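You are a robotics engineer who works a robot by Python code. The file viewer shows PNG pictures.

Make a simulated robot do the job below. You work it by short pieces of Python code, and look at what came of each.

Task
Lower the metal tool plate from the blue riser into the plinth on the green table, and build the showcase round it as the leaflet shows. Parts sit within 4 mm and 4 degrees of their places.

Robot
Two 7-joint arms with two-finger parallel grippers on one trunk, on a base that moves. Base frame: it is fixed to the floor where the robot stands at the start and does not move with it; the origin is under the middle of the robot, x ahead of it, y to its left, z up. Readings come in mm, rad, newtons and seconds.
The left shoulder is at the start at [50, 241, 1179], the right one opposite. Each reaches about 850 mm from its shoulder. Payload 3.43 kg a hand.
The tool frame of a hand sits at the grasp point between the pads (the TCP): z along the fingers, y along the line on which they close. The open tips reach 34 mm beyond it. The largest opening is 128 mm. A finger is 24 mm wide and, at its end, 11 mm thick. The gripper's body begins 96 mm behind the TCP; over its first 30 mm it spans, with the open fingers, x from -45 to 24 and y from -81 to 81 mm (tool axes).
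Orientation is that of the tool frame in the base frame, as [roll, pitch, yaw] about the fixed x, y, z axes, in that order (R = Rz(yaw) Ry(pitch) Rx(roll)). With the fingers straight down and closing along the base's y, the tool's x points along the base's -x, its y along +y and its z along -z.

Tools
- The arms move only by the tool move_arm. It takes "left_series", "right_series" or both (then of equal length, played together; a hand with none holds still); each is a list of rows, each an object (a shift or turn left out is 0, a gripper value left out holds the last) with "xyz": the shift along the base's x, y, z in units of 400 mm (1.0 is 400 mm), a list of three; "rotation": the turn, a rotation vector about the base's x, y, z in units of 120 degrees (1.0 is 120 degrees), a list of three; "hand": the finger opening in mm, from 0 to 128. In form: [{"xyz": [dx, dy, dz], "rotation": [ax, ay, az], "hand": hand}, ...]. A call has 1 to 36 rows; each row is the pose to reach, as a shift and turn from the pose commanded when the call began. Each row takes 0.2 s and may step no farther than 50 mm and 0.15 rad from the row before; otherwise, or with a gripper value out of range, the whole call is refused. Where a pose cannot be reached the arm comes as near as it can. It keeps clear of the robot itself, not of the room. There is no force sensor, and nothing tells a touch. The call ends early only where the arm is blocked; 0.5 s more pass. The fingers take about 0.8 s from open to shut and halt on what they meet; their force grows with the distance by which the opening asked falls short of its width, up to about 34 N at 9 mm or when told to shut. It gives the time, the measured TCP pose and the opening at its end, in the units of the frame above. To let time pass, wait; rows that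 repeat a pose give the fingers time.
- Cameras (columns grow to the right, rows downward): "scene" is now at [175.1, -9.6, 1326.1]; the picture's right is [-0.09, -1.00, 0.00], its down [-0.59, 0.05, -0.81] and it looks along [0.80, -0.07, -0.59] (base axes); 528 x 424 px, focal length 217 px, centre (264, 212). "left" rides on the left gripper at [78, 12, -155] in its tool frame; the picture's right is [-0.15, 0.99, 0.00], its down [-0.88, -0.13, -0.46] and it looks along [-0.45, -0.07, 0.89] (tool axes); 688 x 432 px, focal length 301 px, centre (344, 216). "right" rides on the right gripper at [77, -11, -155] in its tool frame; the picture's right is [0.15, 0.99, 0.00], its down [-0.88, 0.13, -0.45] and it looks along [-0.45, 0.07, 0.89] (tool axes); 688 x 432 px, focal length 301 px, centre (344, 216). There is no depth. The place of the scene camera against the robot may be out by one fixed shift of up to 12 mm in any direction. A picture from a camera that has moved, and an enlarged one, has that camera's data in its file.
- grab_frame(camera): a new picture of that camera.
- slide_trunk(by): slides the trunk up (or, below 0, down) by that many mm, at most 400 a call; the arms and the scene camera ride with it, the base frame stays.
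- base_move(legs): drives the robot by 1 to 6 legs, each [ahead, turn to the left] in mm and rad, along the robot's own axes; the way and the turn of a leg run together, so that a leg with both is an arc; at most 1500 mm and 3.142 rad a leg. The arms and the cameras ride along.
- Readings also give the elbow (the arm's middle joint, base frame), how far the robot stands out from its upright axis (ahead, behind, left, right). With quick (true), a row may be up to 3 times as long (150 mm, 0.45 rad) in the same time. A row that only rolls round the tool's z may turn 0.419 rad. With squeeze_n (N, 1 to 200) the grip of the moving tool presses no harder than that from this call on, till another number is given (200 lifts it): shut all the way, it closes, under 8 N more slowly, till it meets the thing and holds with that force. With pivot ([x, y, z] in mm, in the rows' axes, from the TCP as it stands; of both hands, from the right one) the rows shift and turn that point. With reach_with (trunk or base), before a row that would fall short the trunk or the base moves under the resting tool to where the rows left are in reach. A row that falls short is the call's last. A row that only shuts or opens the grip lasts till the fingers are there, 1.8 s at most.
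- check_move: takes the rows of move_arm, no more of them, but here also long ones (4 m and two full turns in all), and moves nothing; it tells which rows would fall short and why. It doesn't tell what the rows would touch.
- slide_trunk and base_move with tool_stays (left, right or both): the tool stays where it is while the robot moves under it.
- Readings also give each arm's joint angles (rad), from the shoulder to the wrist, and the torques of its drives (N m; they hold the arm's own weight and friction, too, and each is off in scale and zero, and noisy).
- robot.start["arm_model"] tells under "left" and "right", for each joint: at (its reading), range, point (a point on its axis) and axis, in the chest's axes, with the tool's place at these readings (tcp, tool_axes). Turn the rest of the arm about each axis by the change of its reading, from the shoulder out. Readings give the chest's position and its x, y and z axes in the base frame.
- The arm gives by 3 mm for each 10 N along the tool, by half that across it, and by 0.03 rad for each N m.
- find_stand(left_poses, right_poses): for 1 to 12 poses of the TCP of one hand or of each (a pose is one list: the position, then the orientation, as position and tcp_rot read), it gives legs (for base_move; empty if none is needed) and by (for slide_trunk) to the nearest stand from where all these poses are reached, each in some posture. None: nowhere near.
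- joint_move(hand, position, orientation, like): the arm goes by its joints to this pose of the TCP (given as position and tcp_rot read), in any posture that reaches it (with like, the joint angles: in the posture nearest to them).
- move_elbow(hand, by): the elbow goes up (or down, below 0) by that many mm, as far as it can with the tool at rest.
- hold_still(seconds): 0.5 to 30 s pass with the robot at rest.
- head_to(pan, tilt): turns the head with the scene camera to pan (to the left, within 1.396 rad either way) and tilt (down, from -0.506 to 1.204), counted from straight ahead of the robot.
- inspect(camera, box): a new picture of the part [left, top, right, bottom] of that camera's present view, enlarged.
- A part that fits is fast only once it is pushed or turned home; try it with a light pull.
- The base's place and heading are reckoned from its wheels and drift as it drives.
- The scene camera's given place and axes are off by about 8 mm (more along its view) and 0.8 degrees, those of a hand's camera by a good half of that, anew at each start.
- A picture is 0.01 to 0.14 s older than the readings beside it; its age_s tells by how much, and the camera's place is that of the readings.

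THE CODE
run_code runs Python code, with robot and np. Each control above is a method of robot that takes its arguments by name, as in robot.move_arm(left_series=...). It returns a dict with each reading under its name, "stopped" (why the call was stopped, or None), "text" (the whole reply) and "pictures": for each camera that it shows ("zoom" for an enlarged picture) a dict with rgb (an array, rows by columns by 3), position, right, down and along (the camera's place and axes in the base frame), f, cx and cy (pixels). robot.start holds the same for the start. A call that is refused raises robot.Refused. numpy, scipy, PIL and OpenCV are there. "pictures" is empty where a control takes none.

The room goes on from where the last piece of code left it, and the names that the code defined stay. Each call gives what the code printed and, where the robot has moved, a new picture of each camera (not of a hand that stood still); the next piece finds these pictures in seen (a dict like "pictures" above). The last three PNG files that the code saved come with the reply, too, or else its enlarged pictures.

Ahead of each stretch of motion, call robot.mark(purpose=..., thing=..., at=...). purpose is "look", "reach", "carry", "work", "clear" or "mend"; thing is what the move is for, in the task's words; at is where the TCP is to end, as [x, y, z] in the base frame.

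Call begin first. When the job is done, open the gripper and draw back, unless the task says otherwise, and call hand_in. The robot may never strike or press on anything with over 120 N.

Request:
begin()

```text
The code runs in /workdir/runs/start0.
clock: 0.0
left_position: [256.0, 164.2, 1357.1]
left_tcp_rot: [3.14, -0.001, 3.141]
left_gripper_width: 127.8
left_joint angles: [2.957, 0.538, -1.977, 1.527, -0.421, 2.011, -2.133]
left_joint torques: [7.06, -1.96, 1.92, -2.95, -0.05, 0.0, 0.01]
left_elbow: [110.0, 383.8, 1449.3]
right_position: [300.0, -53.0, 1321.7]
right_tcp_rot: [3.138, 0.0, 3.14]
right_gripper_width: 128.1
right_joint angles: [2.471, 0.293, -1.442, 1.401, -0.705, 2.011, -1.765]
right_joint torques: [8.83, 1.83, 3.65, -3.65, -0.05, -0.04, 0.01]
right_elbow: [234.2, -311.6, 1414.1]
trunk travel left (down, up): [-350.0, 51.0]
robot x, y, heading: [-0.9, -4.0, 0.003]
stands out: [345.0, 280.0, 456.0, 375.0]
chest position: [0.1, 0.0, 1179.4]
chest axes: [[1.0, 0.0, 0.0], [0.0, 1.0, 0.0], [0.0, 0.0, 1.0]]
head pan, tilt: [-0.093, 0.632]
at 0 s; pictures: scene, right, left
```

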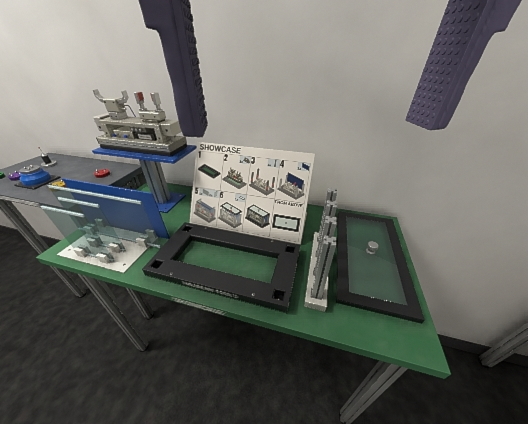

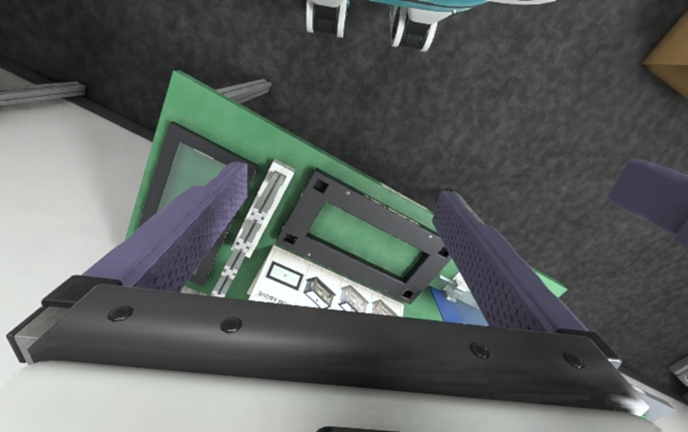

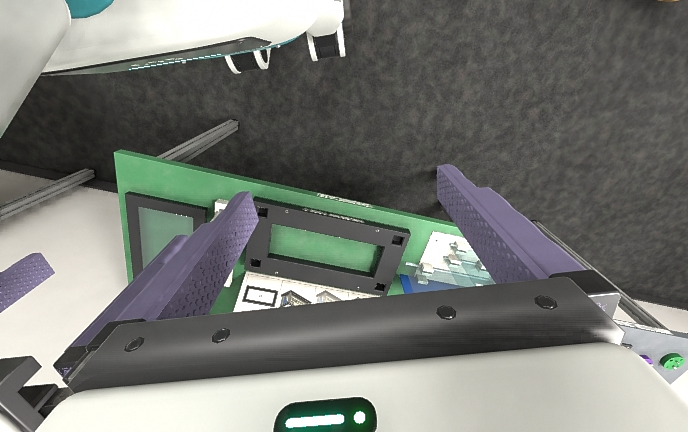

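```python
from PIL import Image
import os
print(robot.start.keys())
for k,v in robot.start.items():
    if k not in ('pictures','text'): print(k,v)
for k,v in robot.start['pictures'].items():
    print(k,{a:b for a,b in v.items() if a!='rgb'})
r=robot.inspect(camera='scene',box=[185,135,320,245])
print(r['text'])
print({a:b for a,b in r['pictures']['zoom'].items() if a!='rgb'}, r['pictures']['zoom']['rgb'].shape)
```

```text
dict_keys(['stopped', 'text', 'clock', 'left_position', 'left_tcp_rot', 'left_gripper_width', 'left_joint angles', 'left_joint torques', 'left_elbow', 'right_position', 'right_tcp_rot', 'right_gripper_width', 'right_joint angles', 'right_joint torques', 'right_elbow', 'trunk travel left (down, up)', 'robot x, y, heading', 'stands out', 'chest position', 'chest axes', 'head pan, tilt', 'pictures', 'arm_model'])
stopped None
clock 0.0
left_position [256.0, 164.2, 1357.1]
left_tcp_rot [3.14, -0.001, 3.141]
left_gripper_width 127.8
left_joint angles [2.957, 0.538, -1.977, 1.527, -0.421, 2.011, -2.133]
left_joint torques [7.06, -1.96, 1.92, -2.95, -0.05, 0.0, 0.01]
left_elbow [110.0, 383.8, 1449.3]
right_position [300.0, -53.0, 1321.7]
right_tcp_rot [3.138, 0.0, 3.14]
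right_gripper_width 128.1
right_joint angles [2.471, 0.293, -1.442, 1.401, -0.705, 2.011, -1.765]
right_joint torques [8.83, 1.83, 3.65, -3.65, -0.05, -0.04, 0.01]
right_elbow [234.2, -311.6, 1414.1]
trunk travel left (down, up) [-350.0, 51.0]
robot x, y, heading [-0.9, -4.0, 0.003]
stands out [345.0, 280.0, 456.0, 375.0]
chest position [0.1, 0.0, 1179.4]
chest axes [[1.0, 0.0, 0.0], [0.0, 1.0, 0.0], [0.0, 0.0, 1.0]]
head pan, tilt [-0.093, 0.632]
arm_model {'left': {'at': [2.95572, 0.53809, -1.97763, 1.52769, -0.41975, 2.00992, -2.13279], 'range': [[-1.15192, 2.96706], [-0.40143, 2.56563], [-2.56563, 2.56563], [0.03491, 2.51327], [-2.86234, 2.86234], [-2.00713, 2.00713], [-3.00197, 3.00197]], 'point': [[50.0, 176.7, 0.0], [50.0, 241.1, 0.0], [64.8, 288.8, 78.5], [108.7, 384.2, 269.4], [157.8, 321.6, 326.8], [256.1, 165.4, 413.6], [256.1, 165.4, 358.6]], 'axis': [[0.0, -1.0, 0.0], [-0.9828, 0.0, 0.1848], [-0.1587, -0.5125, -0.8439], [0.8651, 0.3398, -0.369], [-0.4823, 0.7658, -0.4254], [0.8462, 0.5329, -0.0001], [0.0, 0.0003, 1.0]], 'slides': [False, False, False, False, False, False, False], 'tcp': [256.2, 165.4, 177.6], 'tool_axes': [[-1.0, 0.0, 0.0], [0.0, 1.0, -0.0003], [0.0, -0.0003, -1.0]]}, 'right': {'at': [2.47086, 0.29234, -1.44164, 1.40167, -0.70546, 2.00992, -1.76523], 'range': [[-1.15192, 2.96706], [-0.40143, 2.56563], [-2.56563, 2.56563], [0.03491, 2.51327], [-2.86234, 2.86234], [-2.00713, 2.00713], [-3.00197, 3.00197]], 'point': [[50.0, -176.8, 0.0], [50.0, -241.2, 0.0], [105.4, -268.0, 69.8], [236.1, -311.5, 238.6], [264.4, -235.2, 293.3], [300.3, -54.2, 380.2], [300.3, -54.1, 325.2]], 'axis': [[0.0, -1.0, 0.0], [0.7833, 0.0, -0.6216], [0.5952, -0.2882, 0.7501], [-0.7999, -0.1234, 0.5873], [0.1759, 0.8875, 0.426], [-0.981, 0.1939, 0.001], [-0.0008, 0.0011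, -1.0]], 'slides': [False, False, False, False, False, False, False], 'tcp': [300.1, -53.9, 144.2], 'tool_axes': [[-1.0, 0.0007, 0.0008], [0.0007, 1.0, 0.0011], [-0.0008, 0.0011, -1.0]]}}
scene {'position': array([ 175.1,   -9.6, 1326.1]), 'right': array([-0.0917, -0.9958,  0.    ]), 'down': array([-0.5885,  0.0542, -0.8067]), 'along': array([ 0.8033, -0.074 , -0.591 ]), 'f': 217.0, 'cx': 264.0, 'cy': 212.0, 'age_s': 0.03}
right {'position': array([ 222.8,  -65.8, 1478.5]), 'right': array([-0.1441,  0.9895,  0.0021]), 'down': array([0.8811, 0.1274, 0.4554]), 'along': array([ 0.4504,  0.0674, -0.8903]), 'f': 301.1, 'cx': 344.0, 'cy': 216.0, 'age_s': 0.026}
left {'position': array([ 178. ,  176.9, 1511. ]), 'right': array([1.466e-01, 9.892e-01, 3.000e-04]), 'down': array([ 0.8803, -0.1306,  0.4561]), 'along': array([ 0.4513, -0.0665, -0.8899]), 'f': 301.1, 'cx': 344.0, 'cy': 216.0, 'age_s': 0.025}
3.85 times; it has an f, cx and cy of its own
{'position': array([ 175.1,   -9.6, 1326.1]), 'right': array([-0.0917, -0.9958,  0.    ]), 'down': array([-0.5885,  0.0542, -0.8067]), 'along': array([ 0.8033, -0.074 , -0.591 ]), 'f': 836.3, 'cx': 308.3, 'cy': 296.8, 'age_s': 0.03} (424, 528, 3)
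at 0 s; pictures: 002_zoom.png
```

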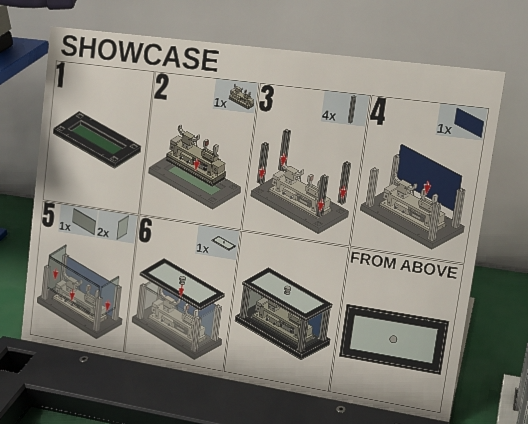

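```python
def zoom(cam,box,name=None,scale=2):
    r=robot.inspect(camera=cam,box=box)
    p=r['pictures']['zoom']
    if name:
        im=Image.fromarray(p['rgb']); im=im.resize((im.width*scale,im.height*scale),Image.LANCZOS); im.save(name)
    return p
z1=zoom('scene',[192,148,262,204],'a.png')
z2=zoom('scene',[247,152,317,208],'b.png')
z3=zoom('scene',[188,184,258,240],'c.png')
```

```text
at 0 s; pictures: a.png, b.png, c.png
```

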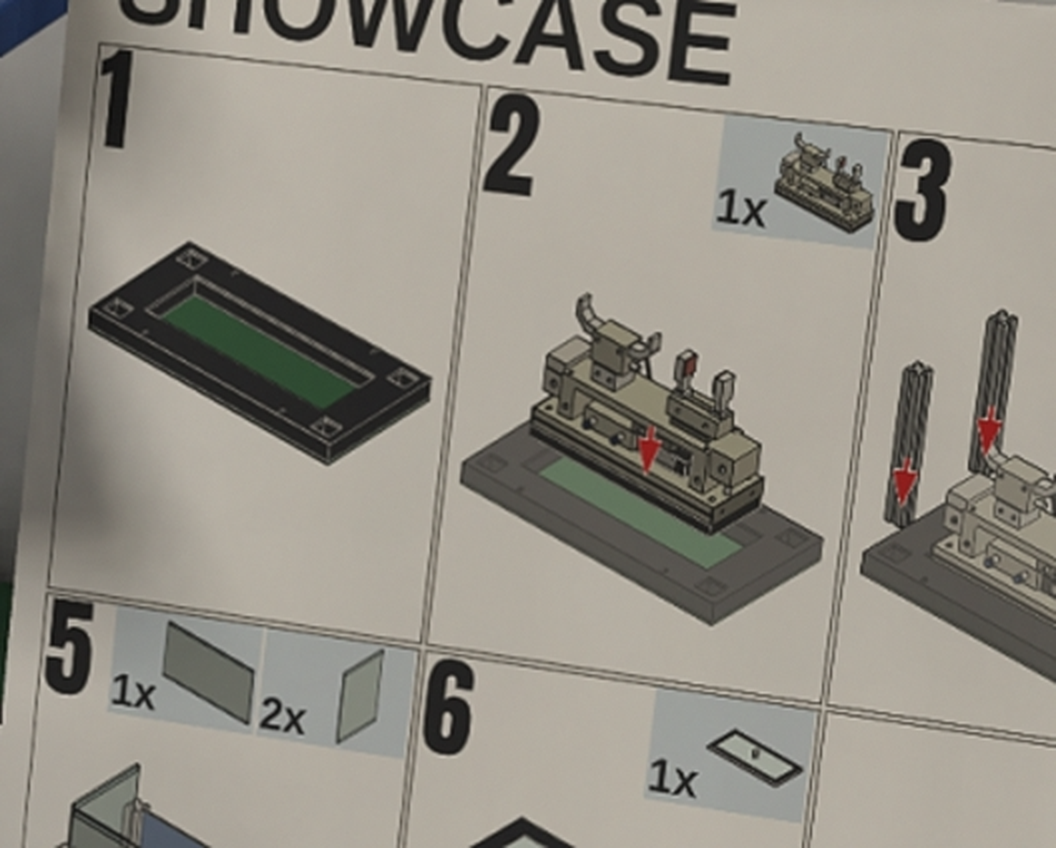

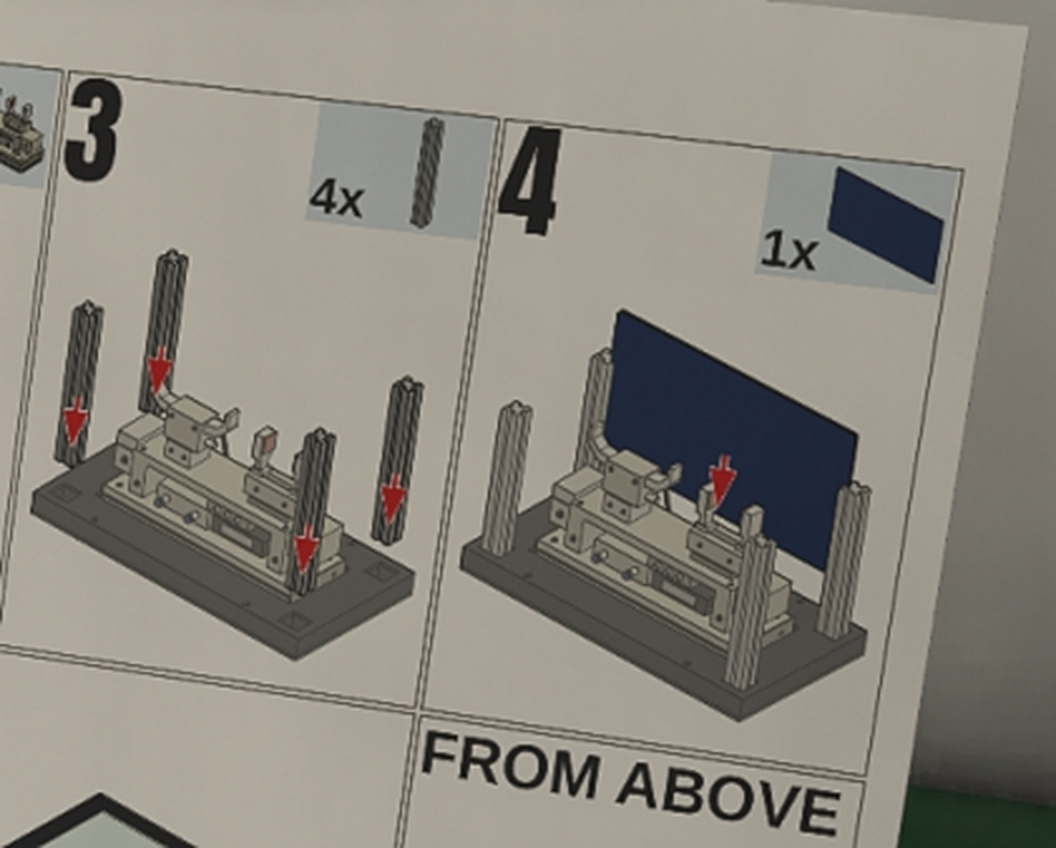

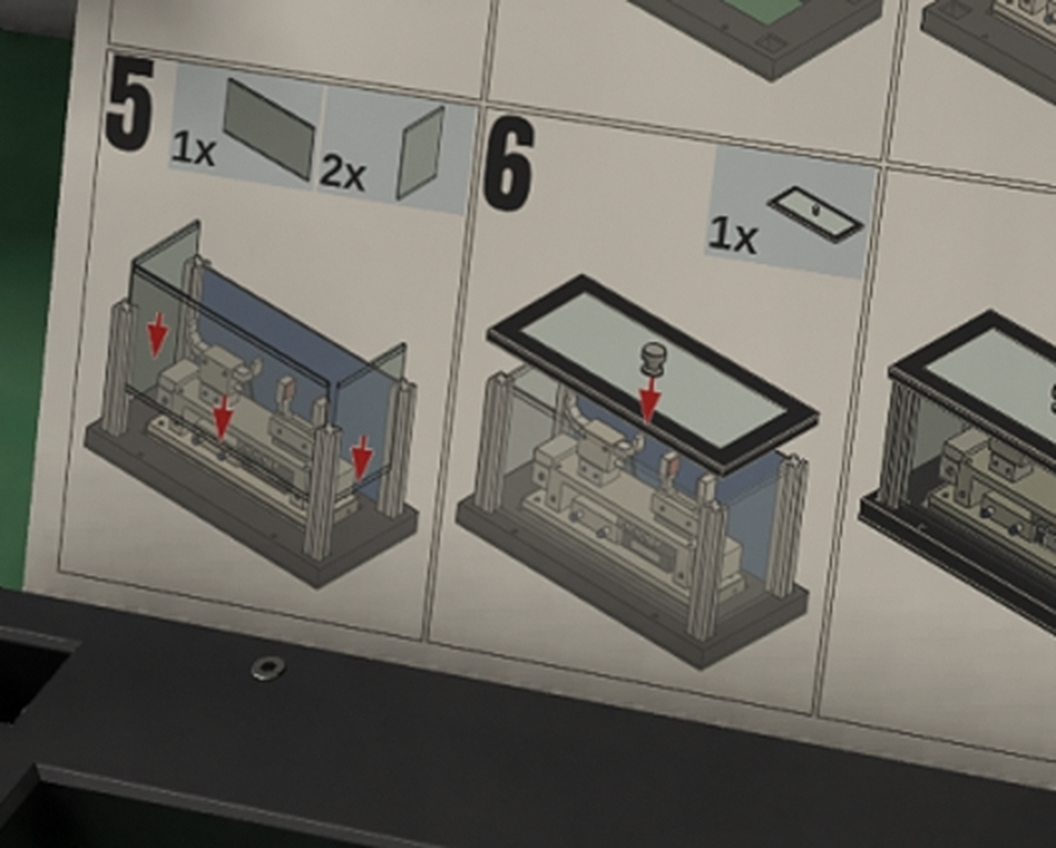

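```python
z4=zoom('scene',[238,190,308,246],'a.png')
z5=zoom('scene',[85,80,205,176],'b.png')
z6=zoom('scene',[35,170,175,282],'c.png')
```

```text
at 0 s; pictures: a.png, b.png, c.png
```

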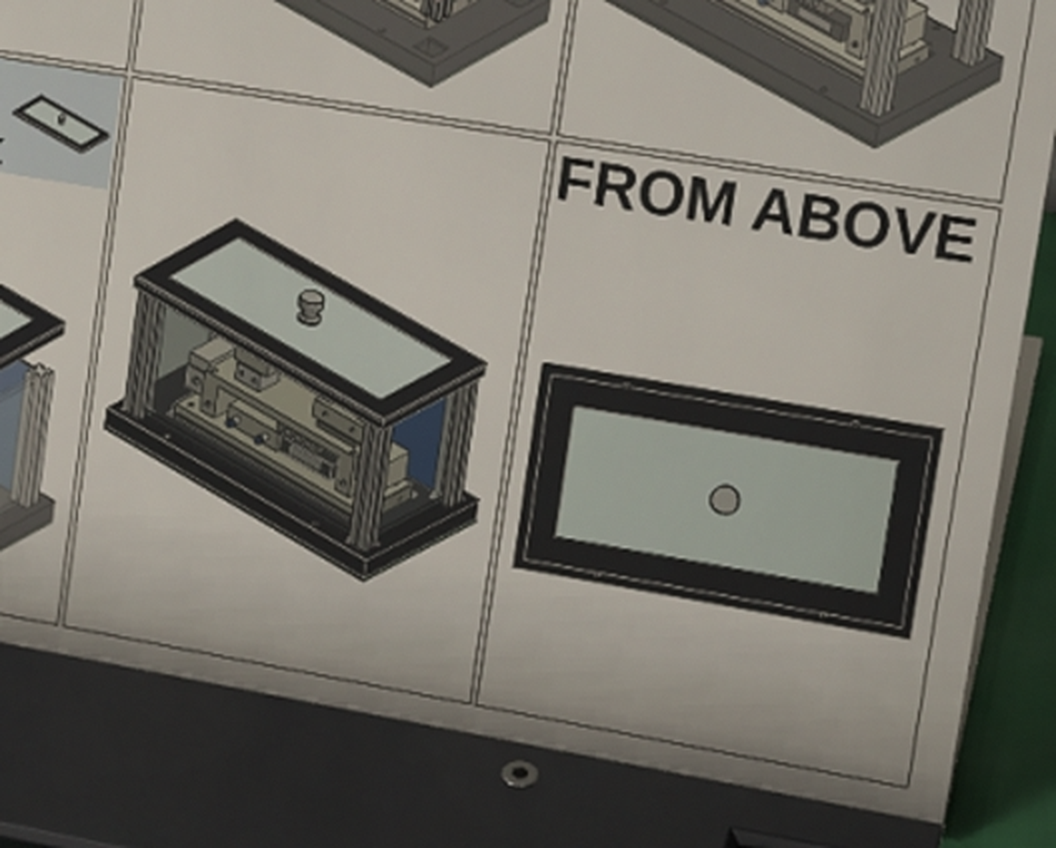

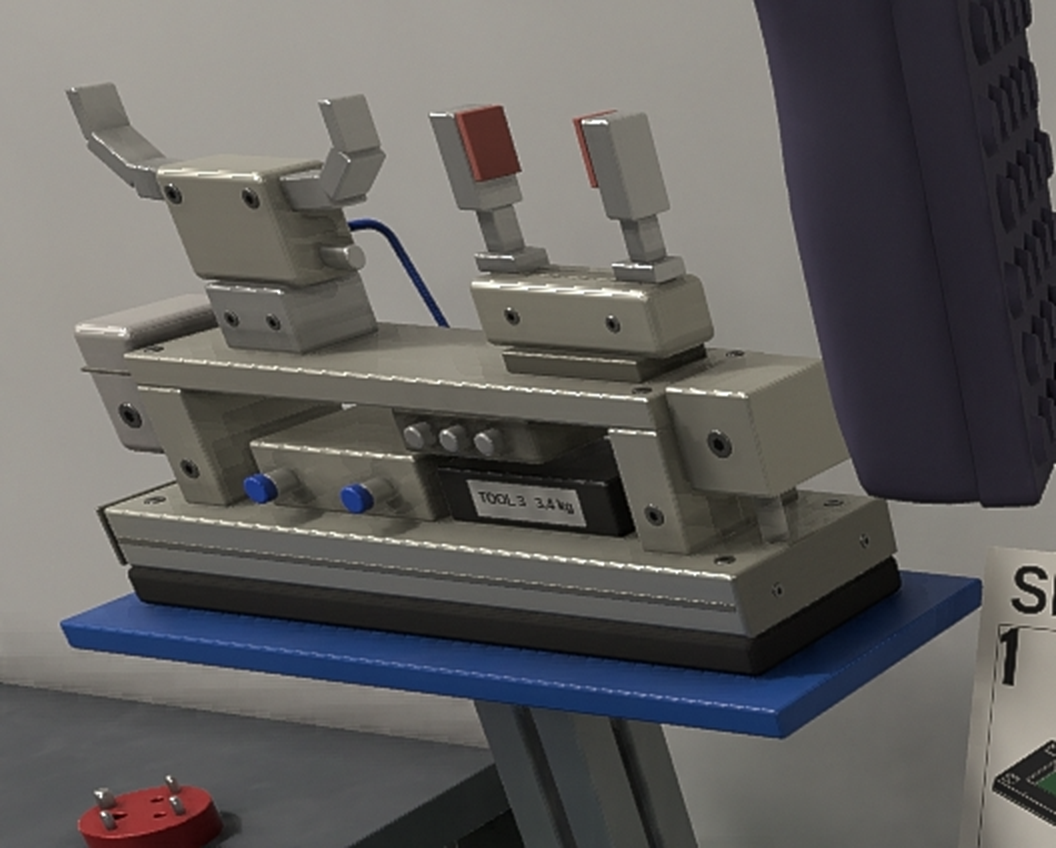

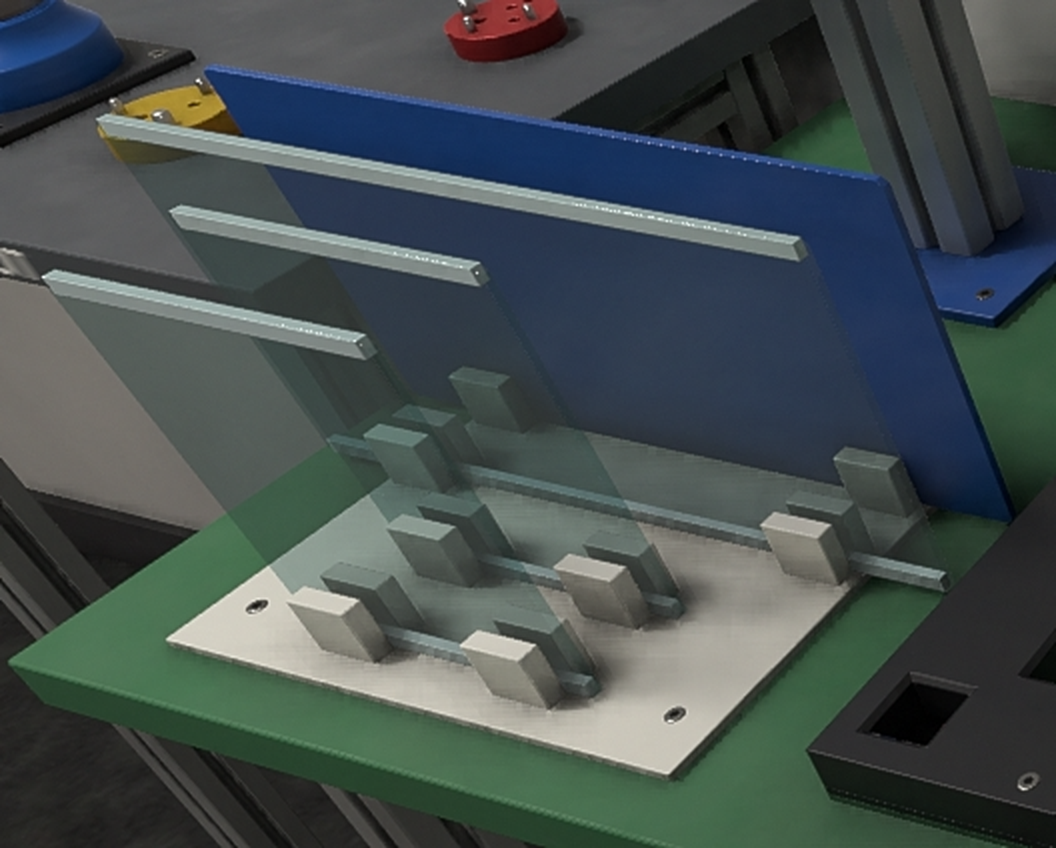

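```python
z7=zoom('scene',[135,200,310,340],'a.png')
z8=zoom('scene',[255,180,420,320],'b.png')
z9=zoom('scene',[300,195,460,335],'c.png')
```

```text
at 0 s; pictures: a.png, b.png, c.png
```

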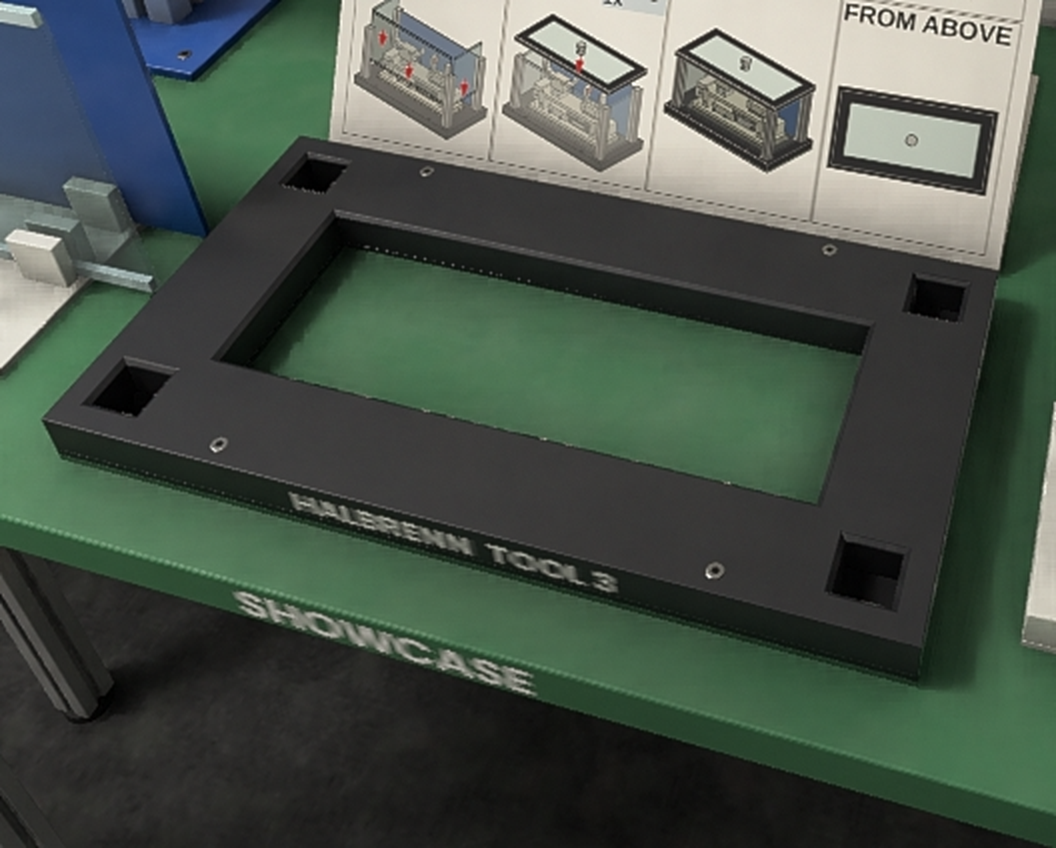

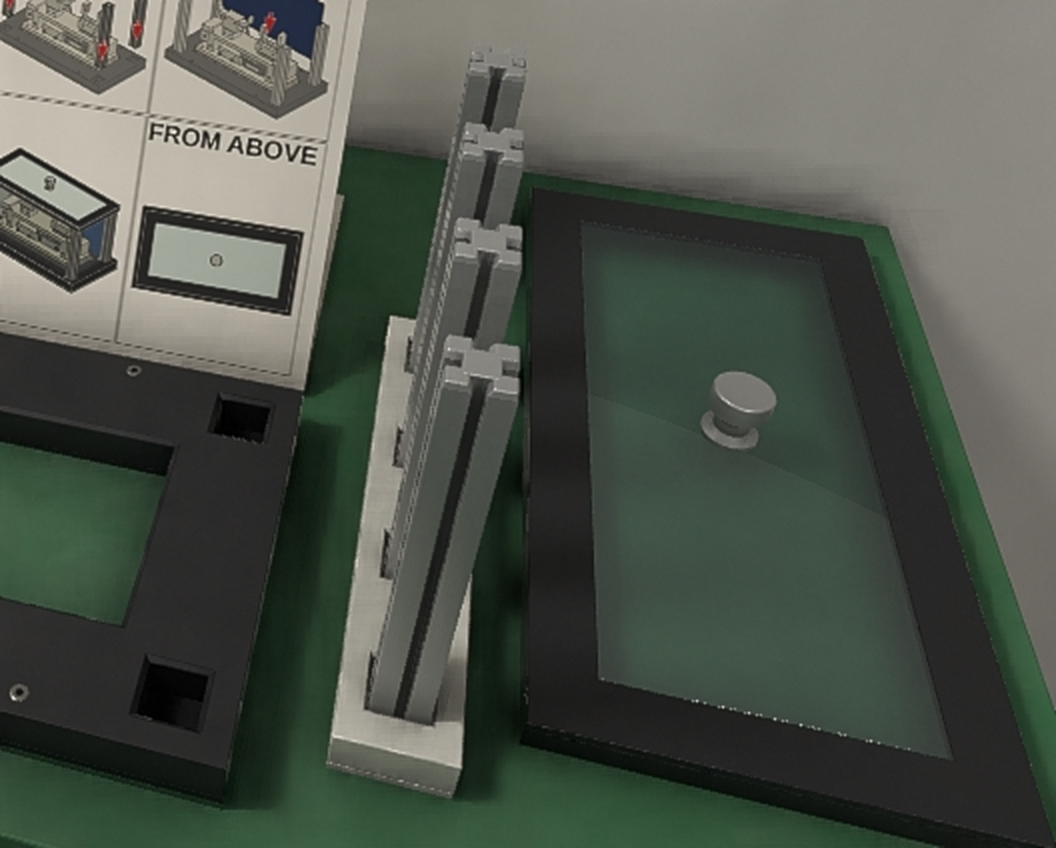

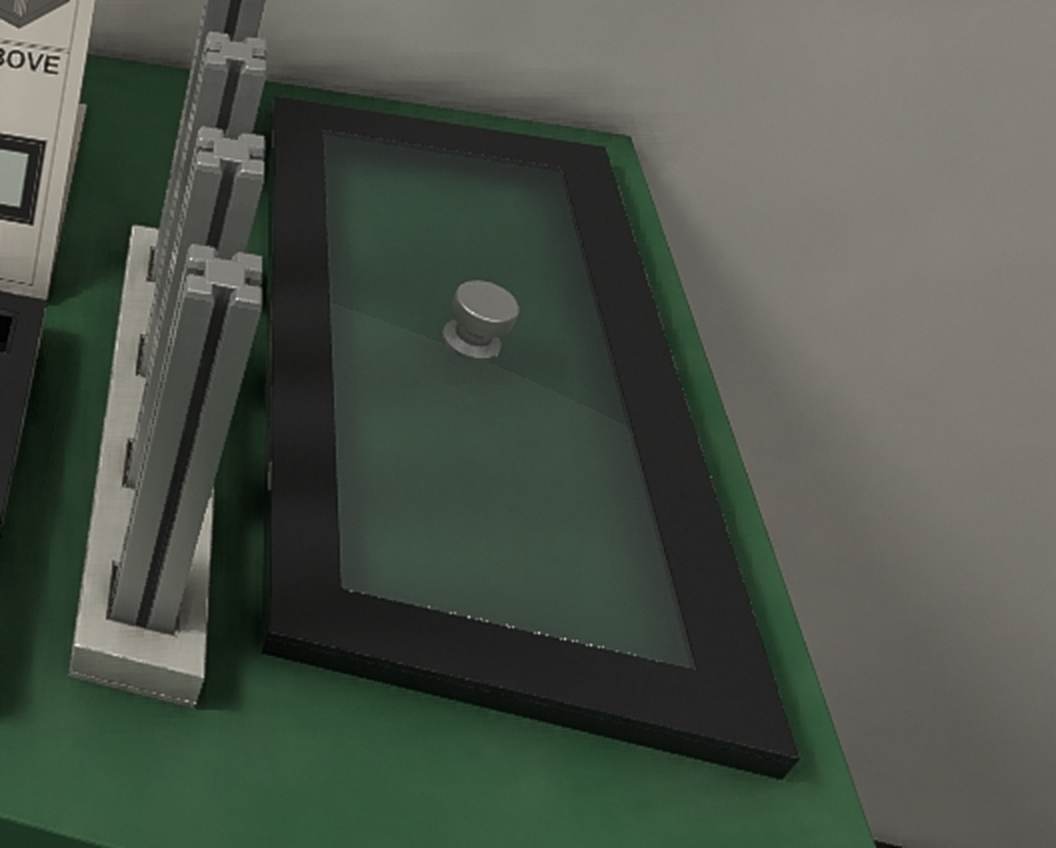

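```python
zr1=zoom('right',[265,160,465,310],'a.png')
zl1=zoom('left',[235,185,425,305],'b.png')
zr2=zoom('right',[120,60,340,300],'c.png')
for z in (zr1,zl1,zr2,z7,z8,z9,z5,z6): print(z['rgb'].shape,z['f'],z['cx'],z['cy'])
```

```text
(432, 688, 3) 867.2 283.5 161.3
(432, 688, 3) 1084.0 394.4 111.6
(432, 688, 3) 542.0 549.2 280.8
(424, 528, 3) 654.6 389.2 37.0
(424, 528, 3) 657.1 41.4 96.9
(424, 528, 3) 657.1 -87.3 51.5
(424, 528, 3) 954.7 787.6 581.6
(424, 528, 3) 818.3 863.7 159.2
at 0 s; pictures: a.png, b.png, c.png
```

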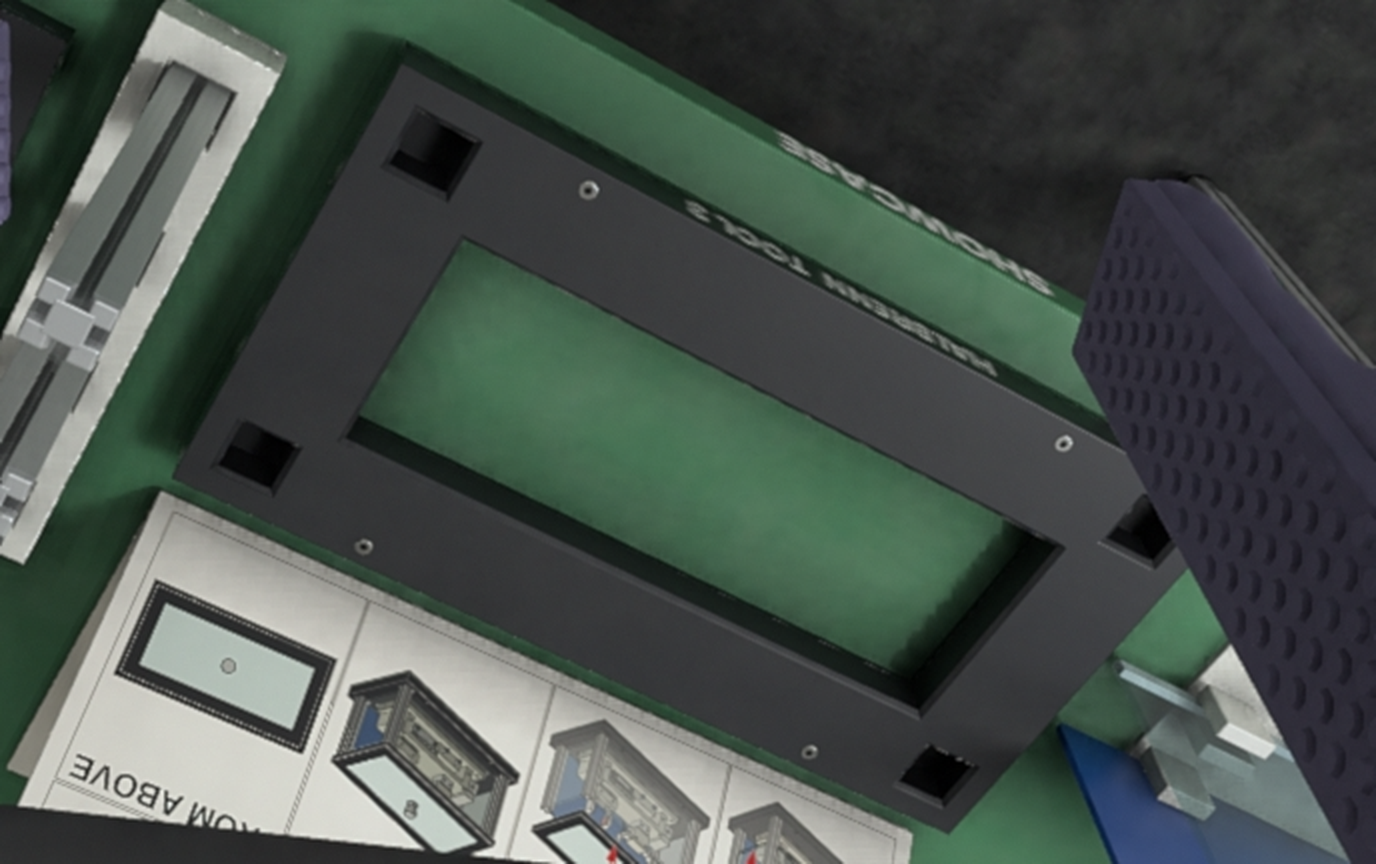

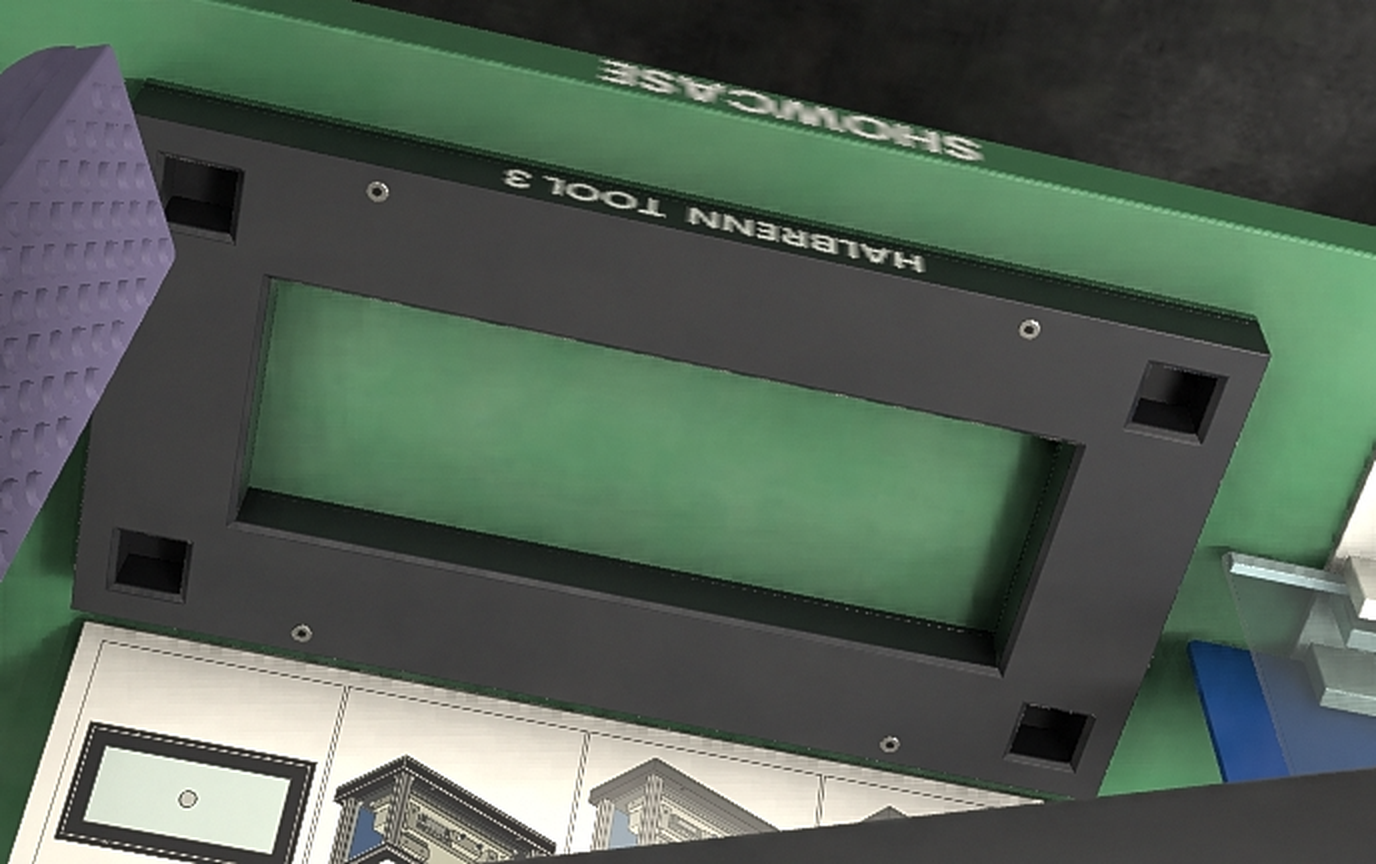

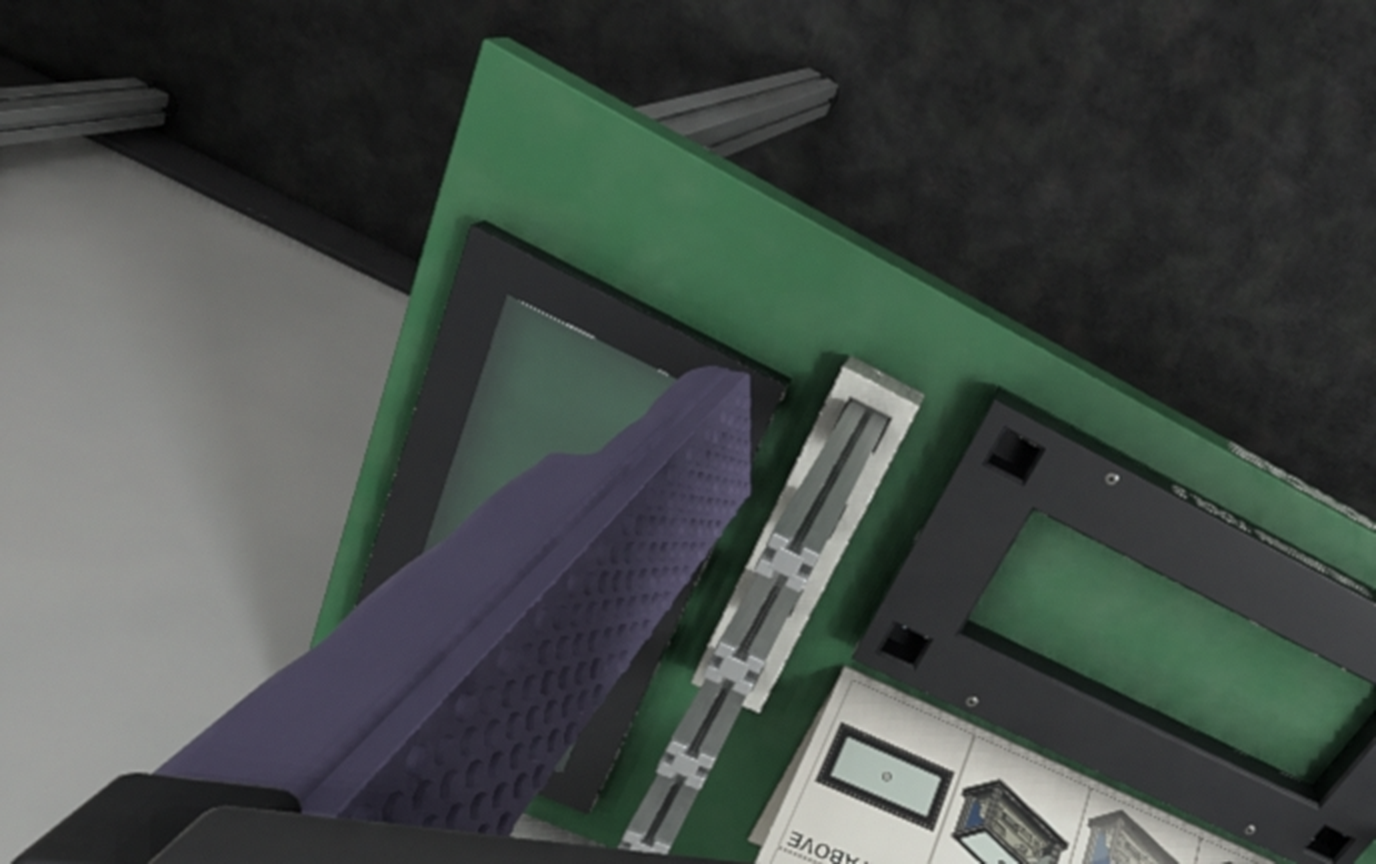

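```python
from scipy.spatial.transform import Rotation as Rot
from scipy.optimize import least_squares
import cv2
np.set_printoptions(precision=2,suppress=True,linewidth=160)
def ray(p,u,v,s=2):
    d=np.array(p['along'])+np.array(p['right'])*(u/s-p['cx'])/p['f']+np.array(p['down'])*(v/s-p['cy'])/p['f']
    return np.array(p['position'],float),d/np.linalg.norm(d)
def proj(p,X,s=2):
    d=np.array(X,float)-p['position']
    z=d@p['along']
    return np.stack([(d@p['right'])/z*p['f']+p['cx'],(d@p['down'])/z*p['f']+p['cy']],-1)*s
def tri(*obs):
    A=np.zeros((3,3));b=np.zeros(3);R=[]
    for o in obs:
        c,d=ray(*o);M=np.eye(3)-np.outer(d,d);A+=M;b+=M@c;R.append((M,c))
    X=np.linalg.solve(A,b)
    return X,np.array([np.linalg.norm(M@(X-c)) for M,c in R])
def onz(p,u,v,z,s=2):
    c,d=ray(p,u,v,s);return c+d*(z-c[2])/d[2]
pts={'sFL':[(z7,218.5,444),(zr1,1063.5,443),(zl1,1029.5,329)],
'sFR':[(z7,714.5,570.5),(zr1,589,190),(zl1,377.5,191)],
'sBL':[(z7,426,171.5),(zr1,810,751.5),(zl1,889.5,744)],
'sBR':[(z7,829,249.5),(zr1,364,546.5),(zl1,301.5,633)],
'iFL':[(z7,213,359),(zr1,1066,546),(zl1,1085,445)],
'iFR':[(z7,821,504),(zr1,463,236),(zl1,265,275)],
'iBL':[(z7,334,210),(zr1,921,718),(zl1,1003,677)],
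'iBR':[(z7,875,324),(zr1,341,439),(zl1,227,526)],
}
for k,o in pts.items():
    print(k,*tri(*o),'| R+L',*tri(*o[1:]))
```

```text
sFL [572.91 204.67 841.45] [2.98 3.3  1.1 ] | R+L [578.36 205.87 830.21] [0.21 0.21]
sFR [487.95 -13.96 839.11] [4.19 3.61 2.72] | R+L [492.22 -16.18 824.56] [0.05 0.05]
sBL [750.44 132.07 846.03] [4.29 4.45 1.49] | R+L [761.4  131.7  831.78] [0.43 0.43]
sBR [666.67 -85.31 844.3 ] [5.08 4.93 3.25] | R+L [678.44 -90.97 824.65] [0.9 0.9]
iFL [624.32 220.   841.71] [2.77 3.16 1.  ] | R+L [630.3  221.44 830.98] [0.37 0.37]
iFR [514.73 -61.22 839.77] [4.56 3.69 3.4 ] | R+L [520.3  -64.62 823.09] [0.36 0.36]
iBL [726.07 179.59 843.01] [3.66 3.9  1.28] | R+L [735.41 180.25 830.17] [0.23 0.23]
iBR [ 614.82 -101.04  842.28] [4.36 4.11 2.69] | R+L [ 623.3  -106.04  825.69] [0.45 0.45]
at 0 s; pictures: none, as the robot has not moved
```

```python
S0=robot.start['pictures']['scene']
def corr(p,dx):
    # dx: 3 shift (mm, camera axes), 3 rot (rad, camera axes)
    R=np.stack([p['right'],p['down'],p['along']],1).astype(float)
    u,_,vt=np.linalg.svd(R);R=u@vt
    R2=R@Rot.from_rotvec(dx[3:6]).as_matrix()
    q=dict(p);q['position']=np.array(p['position'])+R@dx[:3];q['right'],q['down'],q['along']=R2.T
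    return q
camof={id(z7):0,id(zr1):1,id(zl1):2}
sg={'FL':(-1,1),'FR':(-1,-1),'BL':(1,1),'BR':(1,-1)}
def model(x,k):
    cx,cy,cz,th,sa,sl,ia,il=x[:8]
    a,l=sg[k[1:]]
    A=np.array([np.cos(th),np.sin(th),0]);L=np.array([-np.sin(th),np.cos(th),0])
    d={'s':(sa,sl,0.5),'i':(ia,il,0)}[k[0]]
    return np.array([cx,cy,cz+d[2]])+A*a*d[0]+L*l*d[1]
def res(x):
    r=[]
    for k,o in pts.items():
        X=model(x,k)
        for p,u,v in o:
            c=camof[id(p)]
            r+=list((proj(corr(p,x[8+6*c:14+6*c]),X)-[u,v])/(0.7 if k[0]=='s' else 1.5))
    for c,(st,sr) in enumerate([(8,0.008),(3,0.005),(3,0.005)]):
        r+=list(x[8+6*c:11+6*c]/st)+list(x[11+6*c:14+6*c]/sr)
    return np.array(r)
x0=np.r_[627,57,830,-0.37,97,118,56,152,np.zeros(18)]
s=least_squares(res,x0,x_scale='jac');x=s.x
print(x[:8],np.degrees(x[3]),s.cost);print(x[8:].reshape(3,6)*[1,1,1,57.3,57.3,57.3])
print(np.sqrt(np.diag(np.linalg.inv(s.jac.T@s.jac)))[:8])
P0=x[:3].copy();TH=x[3]
A_=np.array([np.cos(TH),np.sin(TH),0]);L_=np.array([-np.sin(TH),np.cos(TH),0])
def T(X): d=np.array(X)-P0; return np.array([d@A_,d@L_,X[2]])
cS=x[8:14];cR=x[14:20];cL=x[20:26]
zt=P0[2]
q7=corr(z7,cS);q8=corr(z8,cS);q6=corr(z6,cS);q5=corr(z5,cS);q9=corr(z9,cS)
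for n,uv in dict(oFL=(43,420),oFR=(922,647),oBL=(301,137),oBR=(999,270),hFR1=(841,533),hFR2=(910,543),hFR3=(899,613),hFR4=(826,597),hFL1=(125,359),hFL2=(180,369),hFL3=(138,418),hFL4=(81,406)).items(): print(n,T(onz(q7,*uv,zt)))
for z in (800,805,795): print(z,T(onz(q7,62,457,z)),T(onz(q7,919,680,z)))
```

```text
[624.72  58.97 833.95  -0.38  98.85 118.66  55.57 152.89] -21.699625598239148 9.660554451669935
[[-0.81  4.2  -1.28 -0.11  0.56  0.46]
 [ 0.64  0.25  2.72 -0.05  0.11  0.08]
 [-1.12  0.59 -2.71 -0.02  0.06 -0.27]]
[ 8.54  2.81 12.27  0.    1.87  2.2   1.07  2.84]
oFL [-108.79  205.77  833.95]
oFR [-108.4  -207.94  833.95]
oBL [107.47 205.66 833.95]
oBR [ 108.81 -207.93  833.95]
hFR1 [ -66.92 -165.04  833.95]
hFR2 [ -63.72 -194.36  833.95]
hFR3 [ -96.56 -196.27  833.95]
hFR4 [ -97.68 -166.13  833.95]
hFL1 [-66.99 193.37 833.95]
hFL2 [-65.18 163.63 833.95]
hFL3 [-95.87 164.03 833.95]
hFL4 [-97.11 194.36 833.95]
800 [-105.03  211.49  800.  ] [-103.06 -207.89  800.  ]
805 [-107.81  207.27  805.  ] [-105.86 -208.1   805.  ]
795 [-102.25  215.71  795.  ] [-100.26 -207.67  795.  ]
at 0 s; pictures: none, as the robot has not moved
```

```python
ztab=804
def show(p,d,z):
    for n,uv in d.items(): print('  ',n,T(onz(p,*uv,z)))
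print('table');qS=corr(S0,cS)
for n,uv in dict(FL=(36,257),FR=(451,372),BR=(398,217)).items(): print(n,T(onz(qS,*uv,ztab,1)))
print('rack');show(q6,dict(FL=(167,640),FR=(668,773)),ztab+3)
show(q6,dict(p1BR=(597,697),p2BR=(684,616),p3BR=(949,591),p3BL=(331,449),p4BR=(1012,521)),ztab+4)
print('riser base');show(q6,dict(FR=(995,314),screw=(985,294),col1=(965,256),col2=(993,240),col3=(1000,232),col4=(1023,219),col0=(940,250),colm=(915,245)),ztab+8)
for z in (950,960,970,980):
    print(z);show(q6,dict(p1TR=(366,340),p1TL=(47,273),p2TR=(480,265),p2TL=(173,208),p3TR=(800,240),p3TL=(100,117),p4TR=(885,178),p4TL=(208,67)),z)
print('post holder');show(q8,dict(FL=(327,765),FR=(453,797)),ztab)
show(q8,dict(FL=(329,735),FR=(461,767),BL=(390,316),p1L=(368,711),p1R=(433,724)),ztab+25)
for z in (980,990,1000,1010):
    print(z);show(q8,dict(p1=(482,365),p2=(488,240),p3=(493,140),p4=(498,62)),z)
print('lid');show(q9,dict(FL=(263,652),FR=(783,779)),ztab)
show(q9,dict(FL=(267,631),FR=(799,759),BL=(276,98),BR=(607,147),knobbase=(472,338)),ztab+16)
for z in (1050,1070,1090,1110):
    print(z);show(q5,dict(FL=(61,621),FR=(779,711),BR=(981,578),plFL=(141,601),plFR=(752,673),plBR=(901,590)),z)
```

```text
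table
FL [-141.12  588.97  804.  ]
FR [-138.65 -549.18  804.  ]
BR [ 393.55 -552.6   804.  ]
rack
   FL [-117.26  530.43  807.  ]
   FR [-116.54  274.47  807.  ]
   p1BR [-93.91 330.28 808.  ]
   p2BR [-47.86 330.33 808.  ]
   p3BR [ -4.71 230.88 808.  ]
   p3BL [ -4.36 576.53 808.  ]
   p4BR [ 40.71 231.31 808.  ]
riser base
   FR [172.24 333.   812.  ]
   screw [186.57 349.47 812.  ]
   col1 [215.03 382.88 812.  ]
   col2 [233.15 377.82 812.  ]
   col3 [241.32 379.07 812.  ]
   col4 [256.67 374.7  812.  ]
   col0 [216.4  400.13 812.  ]
   colm [216.92 416.91 812.  ]
950
   p1TR [-59.85 400.17 950.  ]
   p1TL [-59.63 564.12 950.  ]
   p2TR [ -8.24 401.83 950.  ]
   p2TL [ -9.41 564.25 950.  ]
   p3TR [ 41.91 290.41 950.  ]
   p3TL [ 40.63 675.78 950.  ]
   p4TR [ 92.9  289.39 950.  ]
   p4TL [ 91.7  676.55 950.  ]
960
   p1TR [-68.86 383.29 960.  ]
   p1TL [-68.63 542.86 960.  ]
   p2TR [-18.62 384.91 960.  ]
   p2TL [-19.76 542.98 960.  ]
   p3TR [ 30.18 276.48 960.  ]
   p3TL [ 28.94 651.52 960.  ]
   p4TR [ 79.81 275.47 960.  ]
   p4TL [ 78.64 652.27 960.  ]
970
   p1TR [-77.86 366.41 970.  ]
   p1TL [-77.64 521.59 970.  ]
   p2TR [-29.   367.98 970.  ]
   p2TL [-30.11 521.71 970.  ]
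   p3TR [ 18.46 262.54 970.  ]
   p3TL [ 17.25 627.27 970.  ]
   p4TR [ 66.72 261.56 970.  ]
   p4TL [ 65.58 627.99 970.  ]
980
   p1TR [-86.86 349.54 980.  ]
   p1TL [-86.65 500.32 980.  ]
   p2TR [-39.38 351.06 980.  ]
   p2TL [-40.47 500.44 980.  ]
   p3TR [  6.73 248.6  980.  ]
   p3TL [  5.56 603.01 980.  ]
   p4TR [ 53.63 247.65 980.  ]
   p4TL [ 52.52 603.71 980.  ]
post holder
   FL [ -77.71 -246.63  804.  ]
   FR [ -77.7  -298.21  804.  ]
   FL [ -79.82 -244.98  829.  ]
   FR [ -79.43 -297.35  829.  ]
   BL [ 185.84 -245.97  829.  ]
   p1L [ -64.68 -259.15  829.  ]
   p1R [ -63.39 -285.41  829.  ]
980
   p1 [ -10.4  -276.79  980.  ]
   p2 [  67.86 -276.55  980.  ]
   p3 [ 145.92 -276.4   980.  ]
   p4 [ 219.94 -276.81  980.  ]
990
   p1 [ -21.63 -275.43  990.  ]
   p2 [  54.36 -275.2   990.  ]
   p3 [ 130.14 -275.06  990.  ]
   p4 [ 202.   -275.45  990.  ]
1000
   p1 [ -32.85 -274.07 1000.  ]
   p2 [  40.85 -273.85 1000.  ]
   p3 [ 114.37 -273.71 1000.  ]
   p4 [ 184.07 -274.09 1000.  ]
1010
   p1 [ -44.08 -272.72 1010.  ]
   p2 [  27.35 -272.5  1010.  ]
   p3 [  98.59 -272.37 1010.  ]
   p4 [ 166.14 -272.73 1010.  ]
lid
   FL [ -45.41 -324.54  804.  ]
   FR [ -45.75 -521.62  804.  ]
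   FL [ -45.98 -323.13  820.  ]
   FR [ -46.3  -520.81  820.  ]
   BL [ 347.07 -324.84  820.  ]
   BR [ 349.02 -521.99  820.  ]
   knobbase [ 155.06 -423.98  820.  ]
1050
   FL [ 147.82  543.12 1050.  ]
   FR [ 147.13  217.88 1050.  ]
   BR [ 289.38  218.77 1050.  ]
   plFL [ 174.05  531.66 1050.  ]
   plFR [ 175.07  248.43 1050.  ]
   plBR [ 267.88  243.   1050.  ]
1070
   FL [ 108.04  486.56 1070.  ]
   FR [ 107.41  185.11 1070.  ]
   BR [ 239.25  185.94 1070.  ]
   plFL [ 132.36  475.94 1070.  ]
   plFR [ 133.31  213.43 1070.  ]
   plBR [ 219.33  208.4  1070.  ]
1090
   FL [  68.27  430.01 1090.  ]
   FR [  67.69  152.34 1090.  ]
   BR [ 189.13  153.1  1090.  ]
   plFL [  90.67  420.23 1090.  ]
   plFR [  91.54  178.43 1090.  ]
   plBR [ 170.77  173.79 1090.  ]
1110
   FL [  28.5   373.45 1110.  ]
   FR [  27.97  119.57 1110.  ]
   BR [ 139.    120.27 1110.  ]
   plFL [  48.98  364.51 1110.  ]
   plFR [  49.78  143.43 1110.  ]
   plBR [ 122.22  139.19 1110.  ]
at 0 s; pictures: none, as the robot has not moved
```

```python
def onplane(p,u,v,axis,val,s=2):
    c,d=ray(p,u,v,s); n=A_ if axis=='a' else L_
    t=(val-(c-P0)@n)/(d@n); return c+d*t
def W(a,l,z): X=P0+A_*a+L_*l; return np.array([X[0],X[1],z])
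show(q5,dict(FL=(61,621),FR=(779,711),BR=(981,578),plFL=(141,601),plFR=(752,673),plBR=(901,590)),1043)
for a in (185,):
    for n,uv in dict(sFRtop=(735,577),sFLtop=(108,508),sFRbot=(750,637),blackFRtop=(748,642)).items(): print(a,n,T(onplane(q5,*uv,'a',a)))
for a in (200,205,210,215):
    print(a)
    for n,uv in dict(rTL=(666,391),rTR=(728,398),rBR=(750,497),rBL=(690,488),lTL=(76,330),lBL=(124,449),deckFR=(648,400),deckFL=(125,353)).items(): print('  ',n,T(onplane(q5,*uv,'a',a)))
for n,uv in dict(f1=(88,87),f2=(342,98),f3=(466,108),f4=(615,116)).items(): print(n,T(onplane(q5,*uv,'a',235)))
za=zoom('scene',[88,105,138,145],'a.png')
zb=zoom('scene',[140,105,200,165],'b.png')
zc=zoom('scene',[215,160,255,195],'c.png')
```

```text
FL [ 161.74  562.91 1043.  ]
   FR [ 161.04  229.34 1043.  ]
   BR [ 306.92  230.26 1043.  ]
   plFL [ 188.65  551.16 1043.  ]
   plFR [ 189.69  260.69 1043.  ]
   plBR [ 284.87  255.11 1043.  ]
185 sFRtop [ 185.    252.98 1082.35]
185 sFLtop [ 185.    541.38 1083.08]
185 sFRbot [ 185.    253.37 1059.64]
185 blackFRtop [ 185.    254.85 1057.56]
200
   rTL [ 200.    273.81 1142.38]
   rTR [ 200.    248.51 1141.74]
   rBR [ 200.    249.81 1107.09]
   rBL [ 200.    274.79 1108.29]
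   lTL [ 200.    536.66 1146.81]
   lBL [ 200.    538.8  1102.09]
   deckFR [ 200.    282.53 1138.7 ]
   deckFL [ 200.    517.03 1139.69]
205
   rTL [ 205.    278.04 1140.86]
   rTR [ 205.    252.53 1140.22]
   rBR [ 205.    253.83 1105.28]
   rBL [ 205.    279.03 1106.48]
   lTL [ 205.    543.09 1145.32]
   lBL [ 205.    545.25 1100.23]
   deckFR [ 205.    286.83 1137.15]
   deckFL [ 205.    523.3  1138.14]
210
   rTL [ 210.    282.27 1139.34]
   rTR [ 210.    256.54 1138.7 ]
   rBR [ 210.    257.86 1103.46]
   rBL [ 210.    283.26 1104.68]
   lTL [ 210.    549.52 1143.84]
   lBL [ 210.    551.7  1098.37]
   deckFR [ 210.    291.13 1135.59]
   deckFL [ 210.    529.56 1136.6 ]
215
   rTL [ 215.    286.49 1137.82]
   rTR [ 215.    260.56 1137.17]
   rBR [ 215.    261.89 1101.65]
   rBL [ 215.    287.5  1102.87]
   lTL [ 215.    555.96 1142.36]
   lBL [ 215.    558.15 1096.51]
   deckFR [ 215.    295.43 1134.04]
   deckFL [ 215.    535.83 1135.06]
f1 [ 235.    523.78 1225.14]
f2 [ 235.    408.32 1225.4 ]
f3 [ 235.    355.49 1224.05]
f4 [ 235.    293.72 1223.74]
at 0 s; pictures: a.png, b.png, c.png
```

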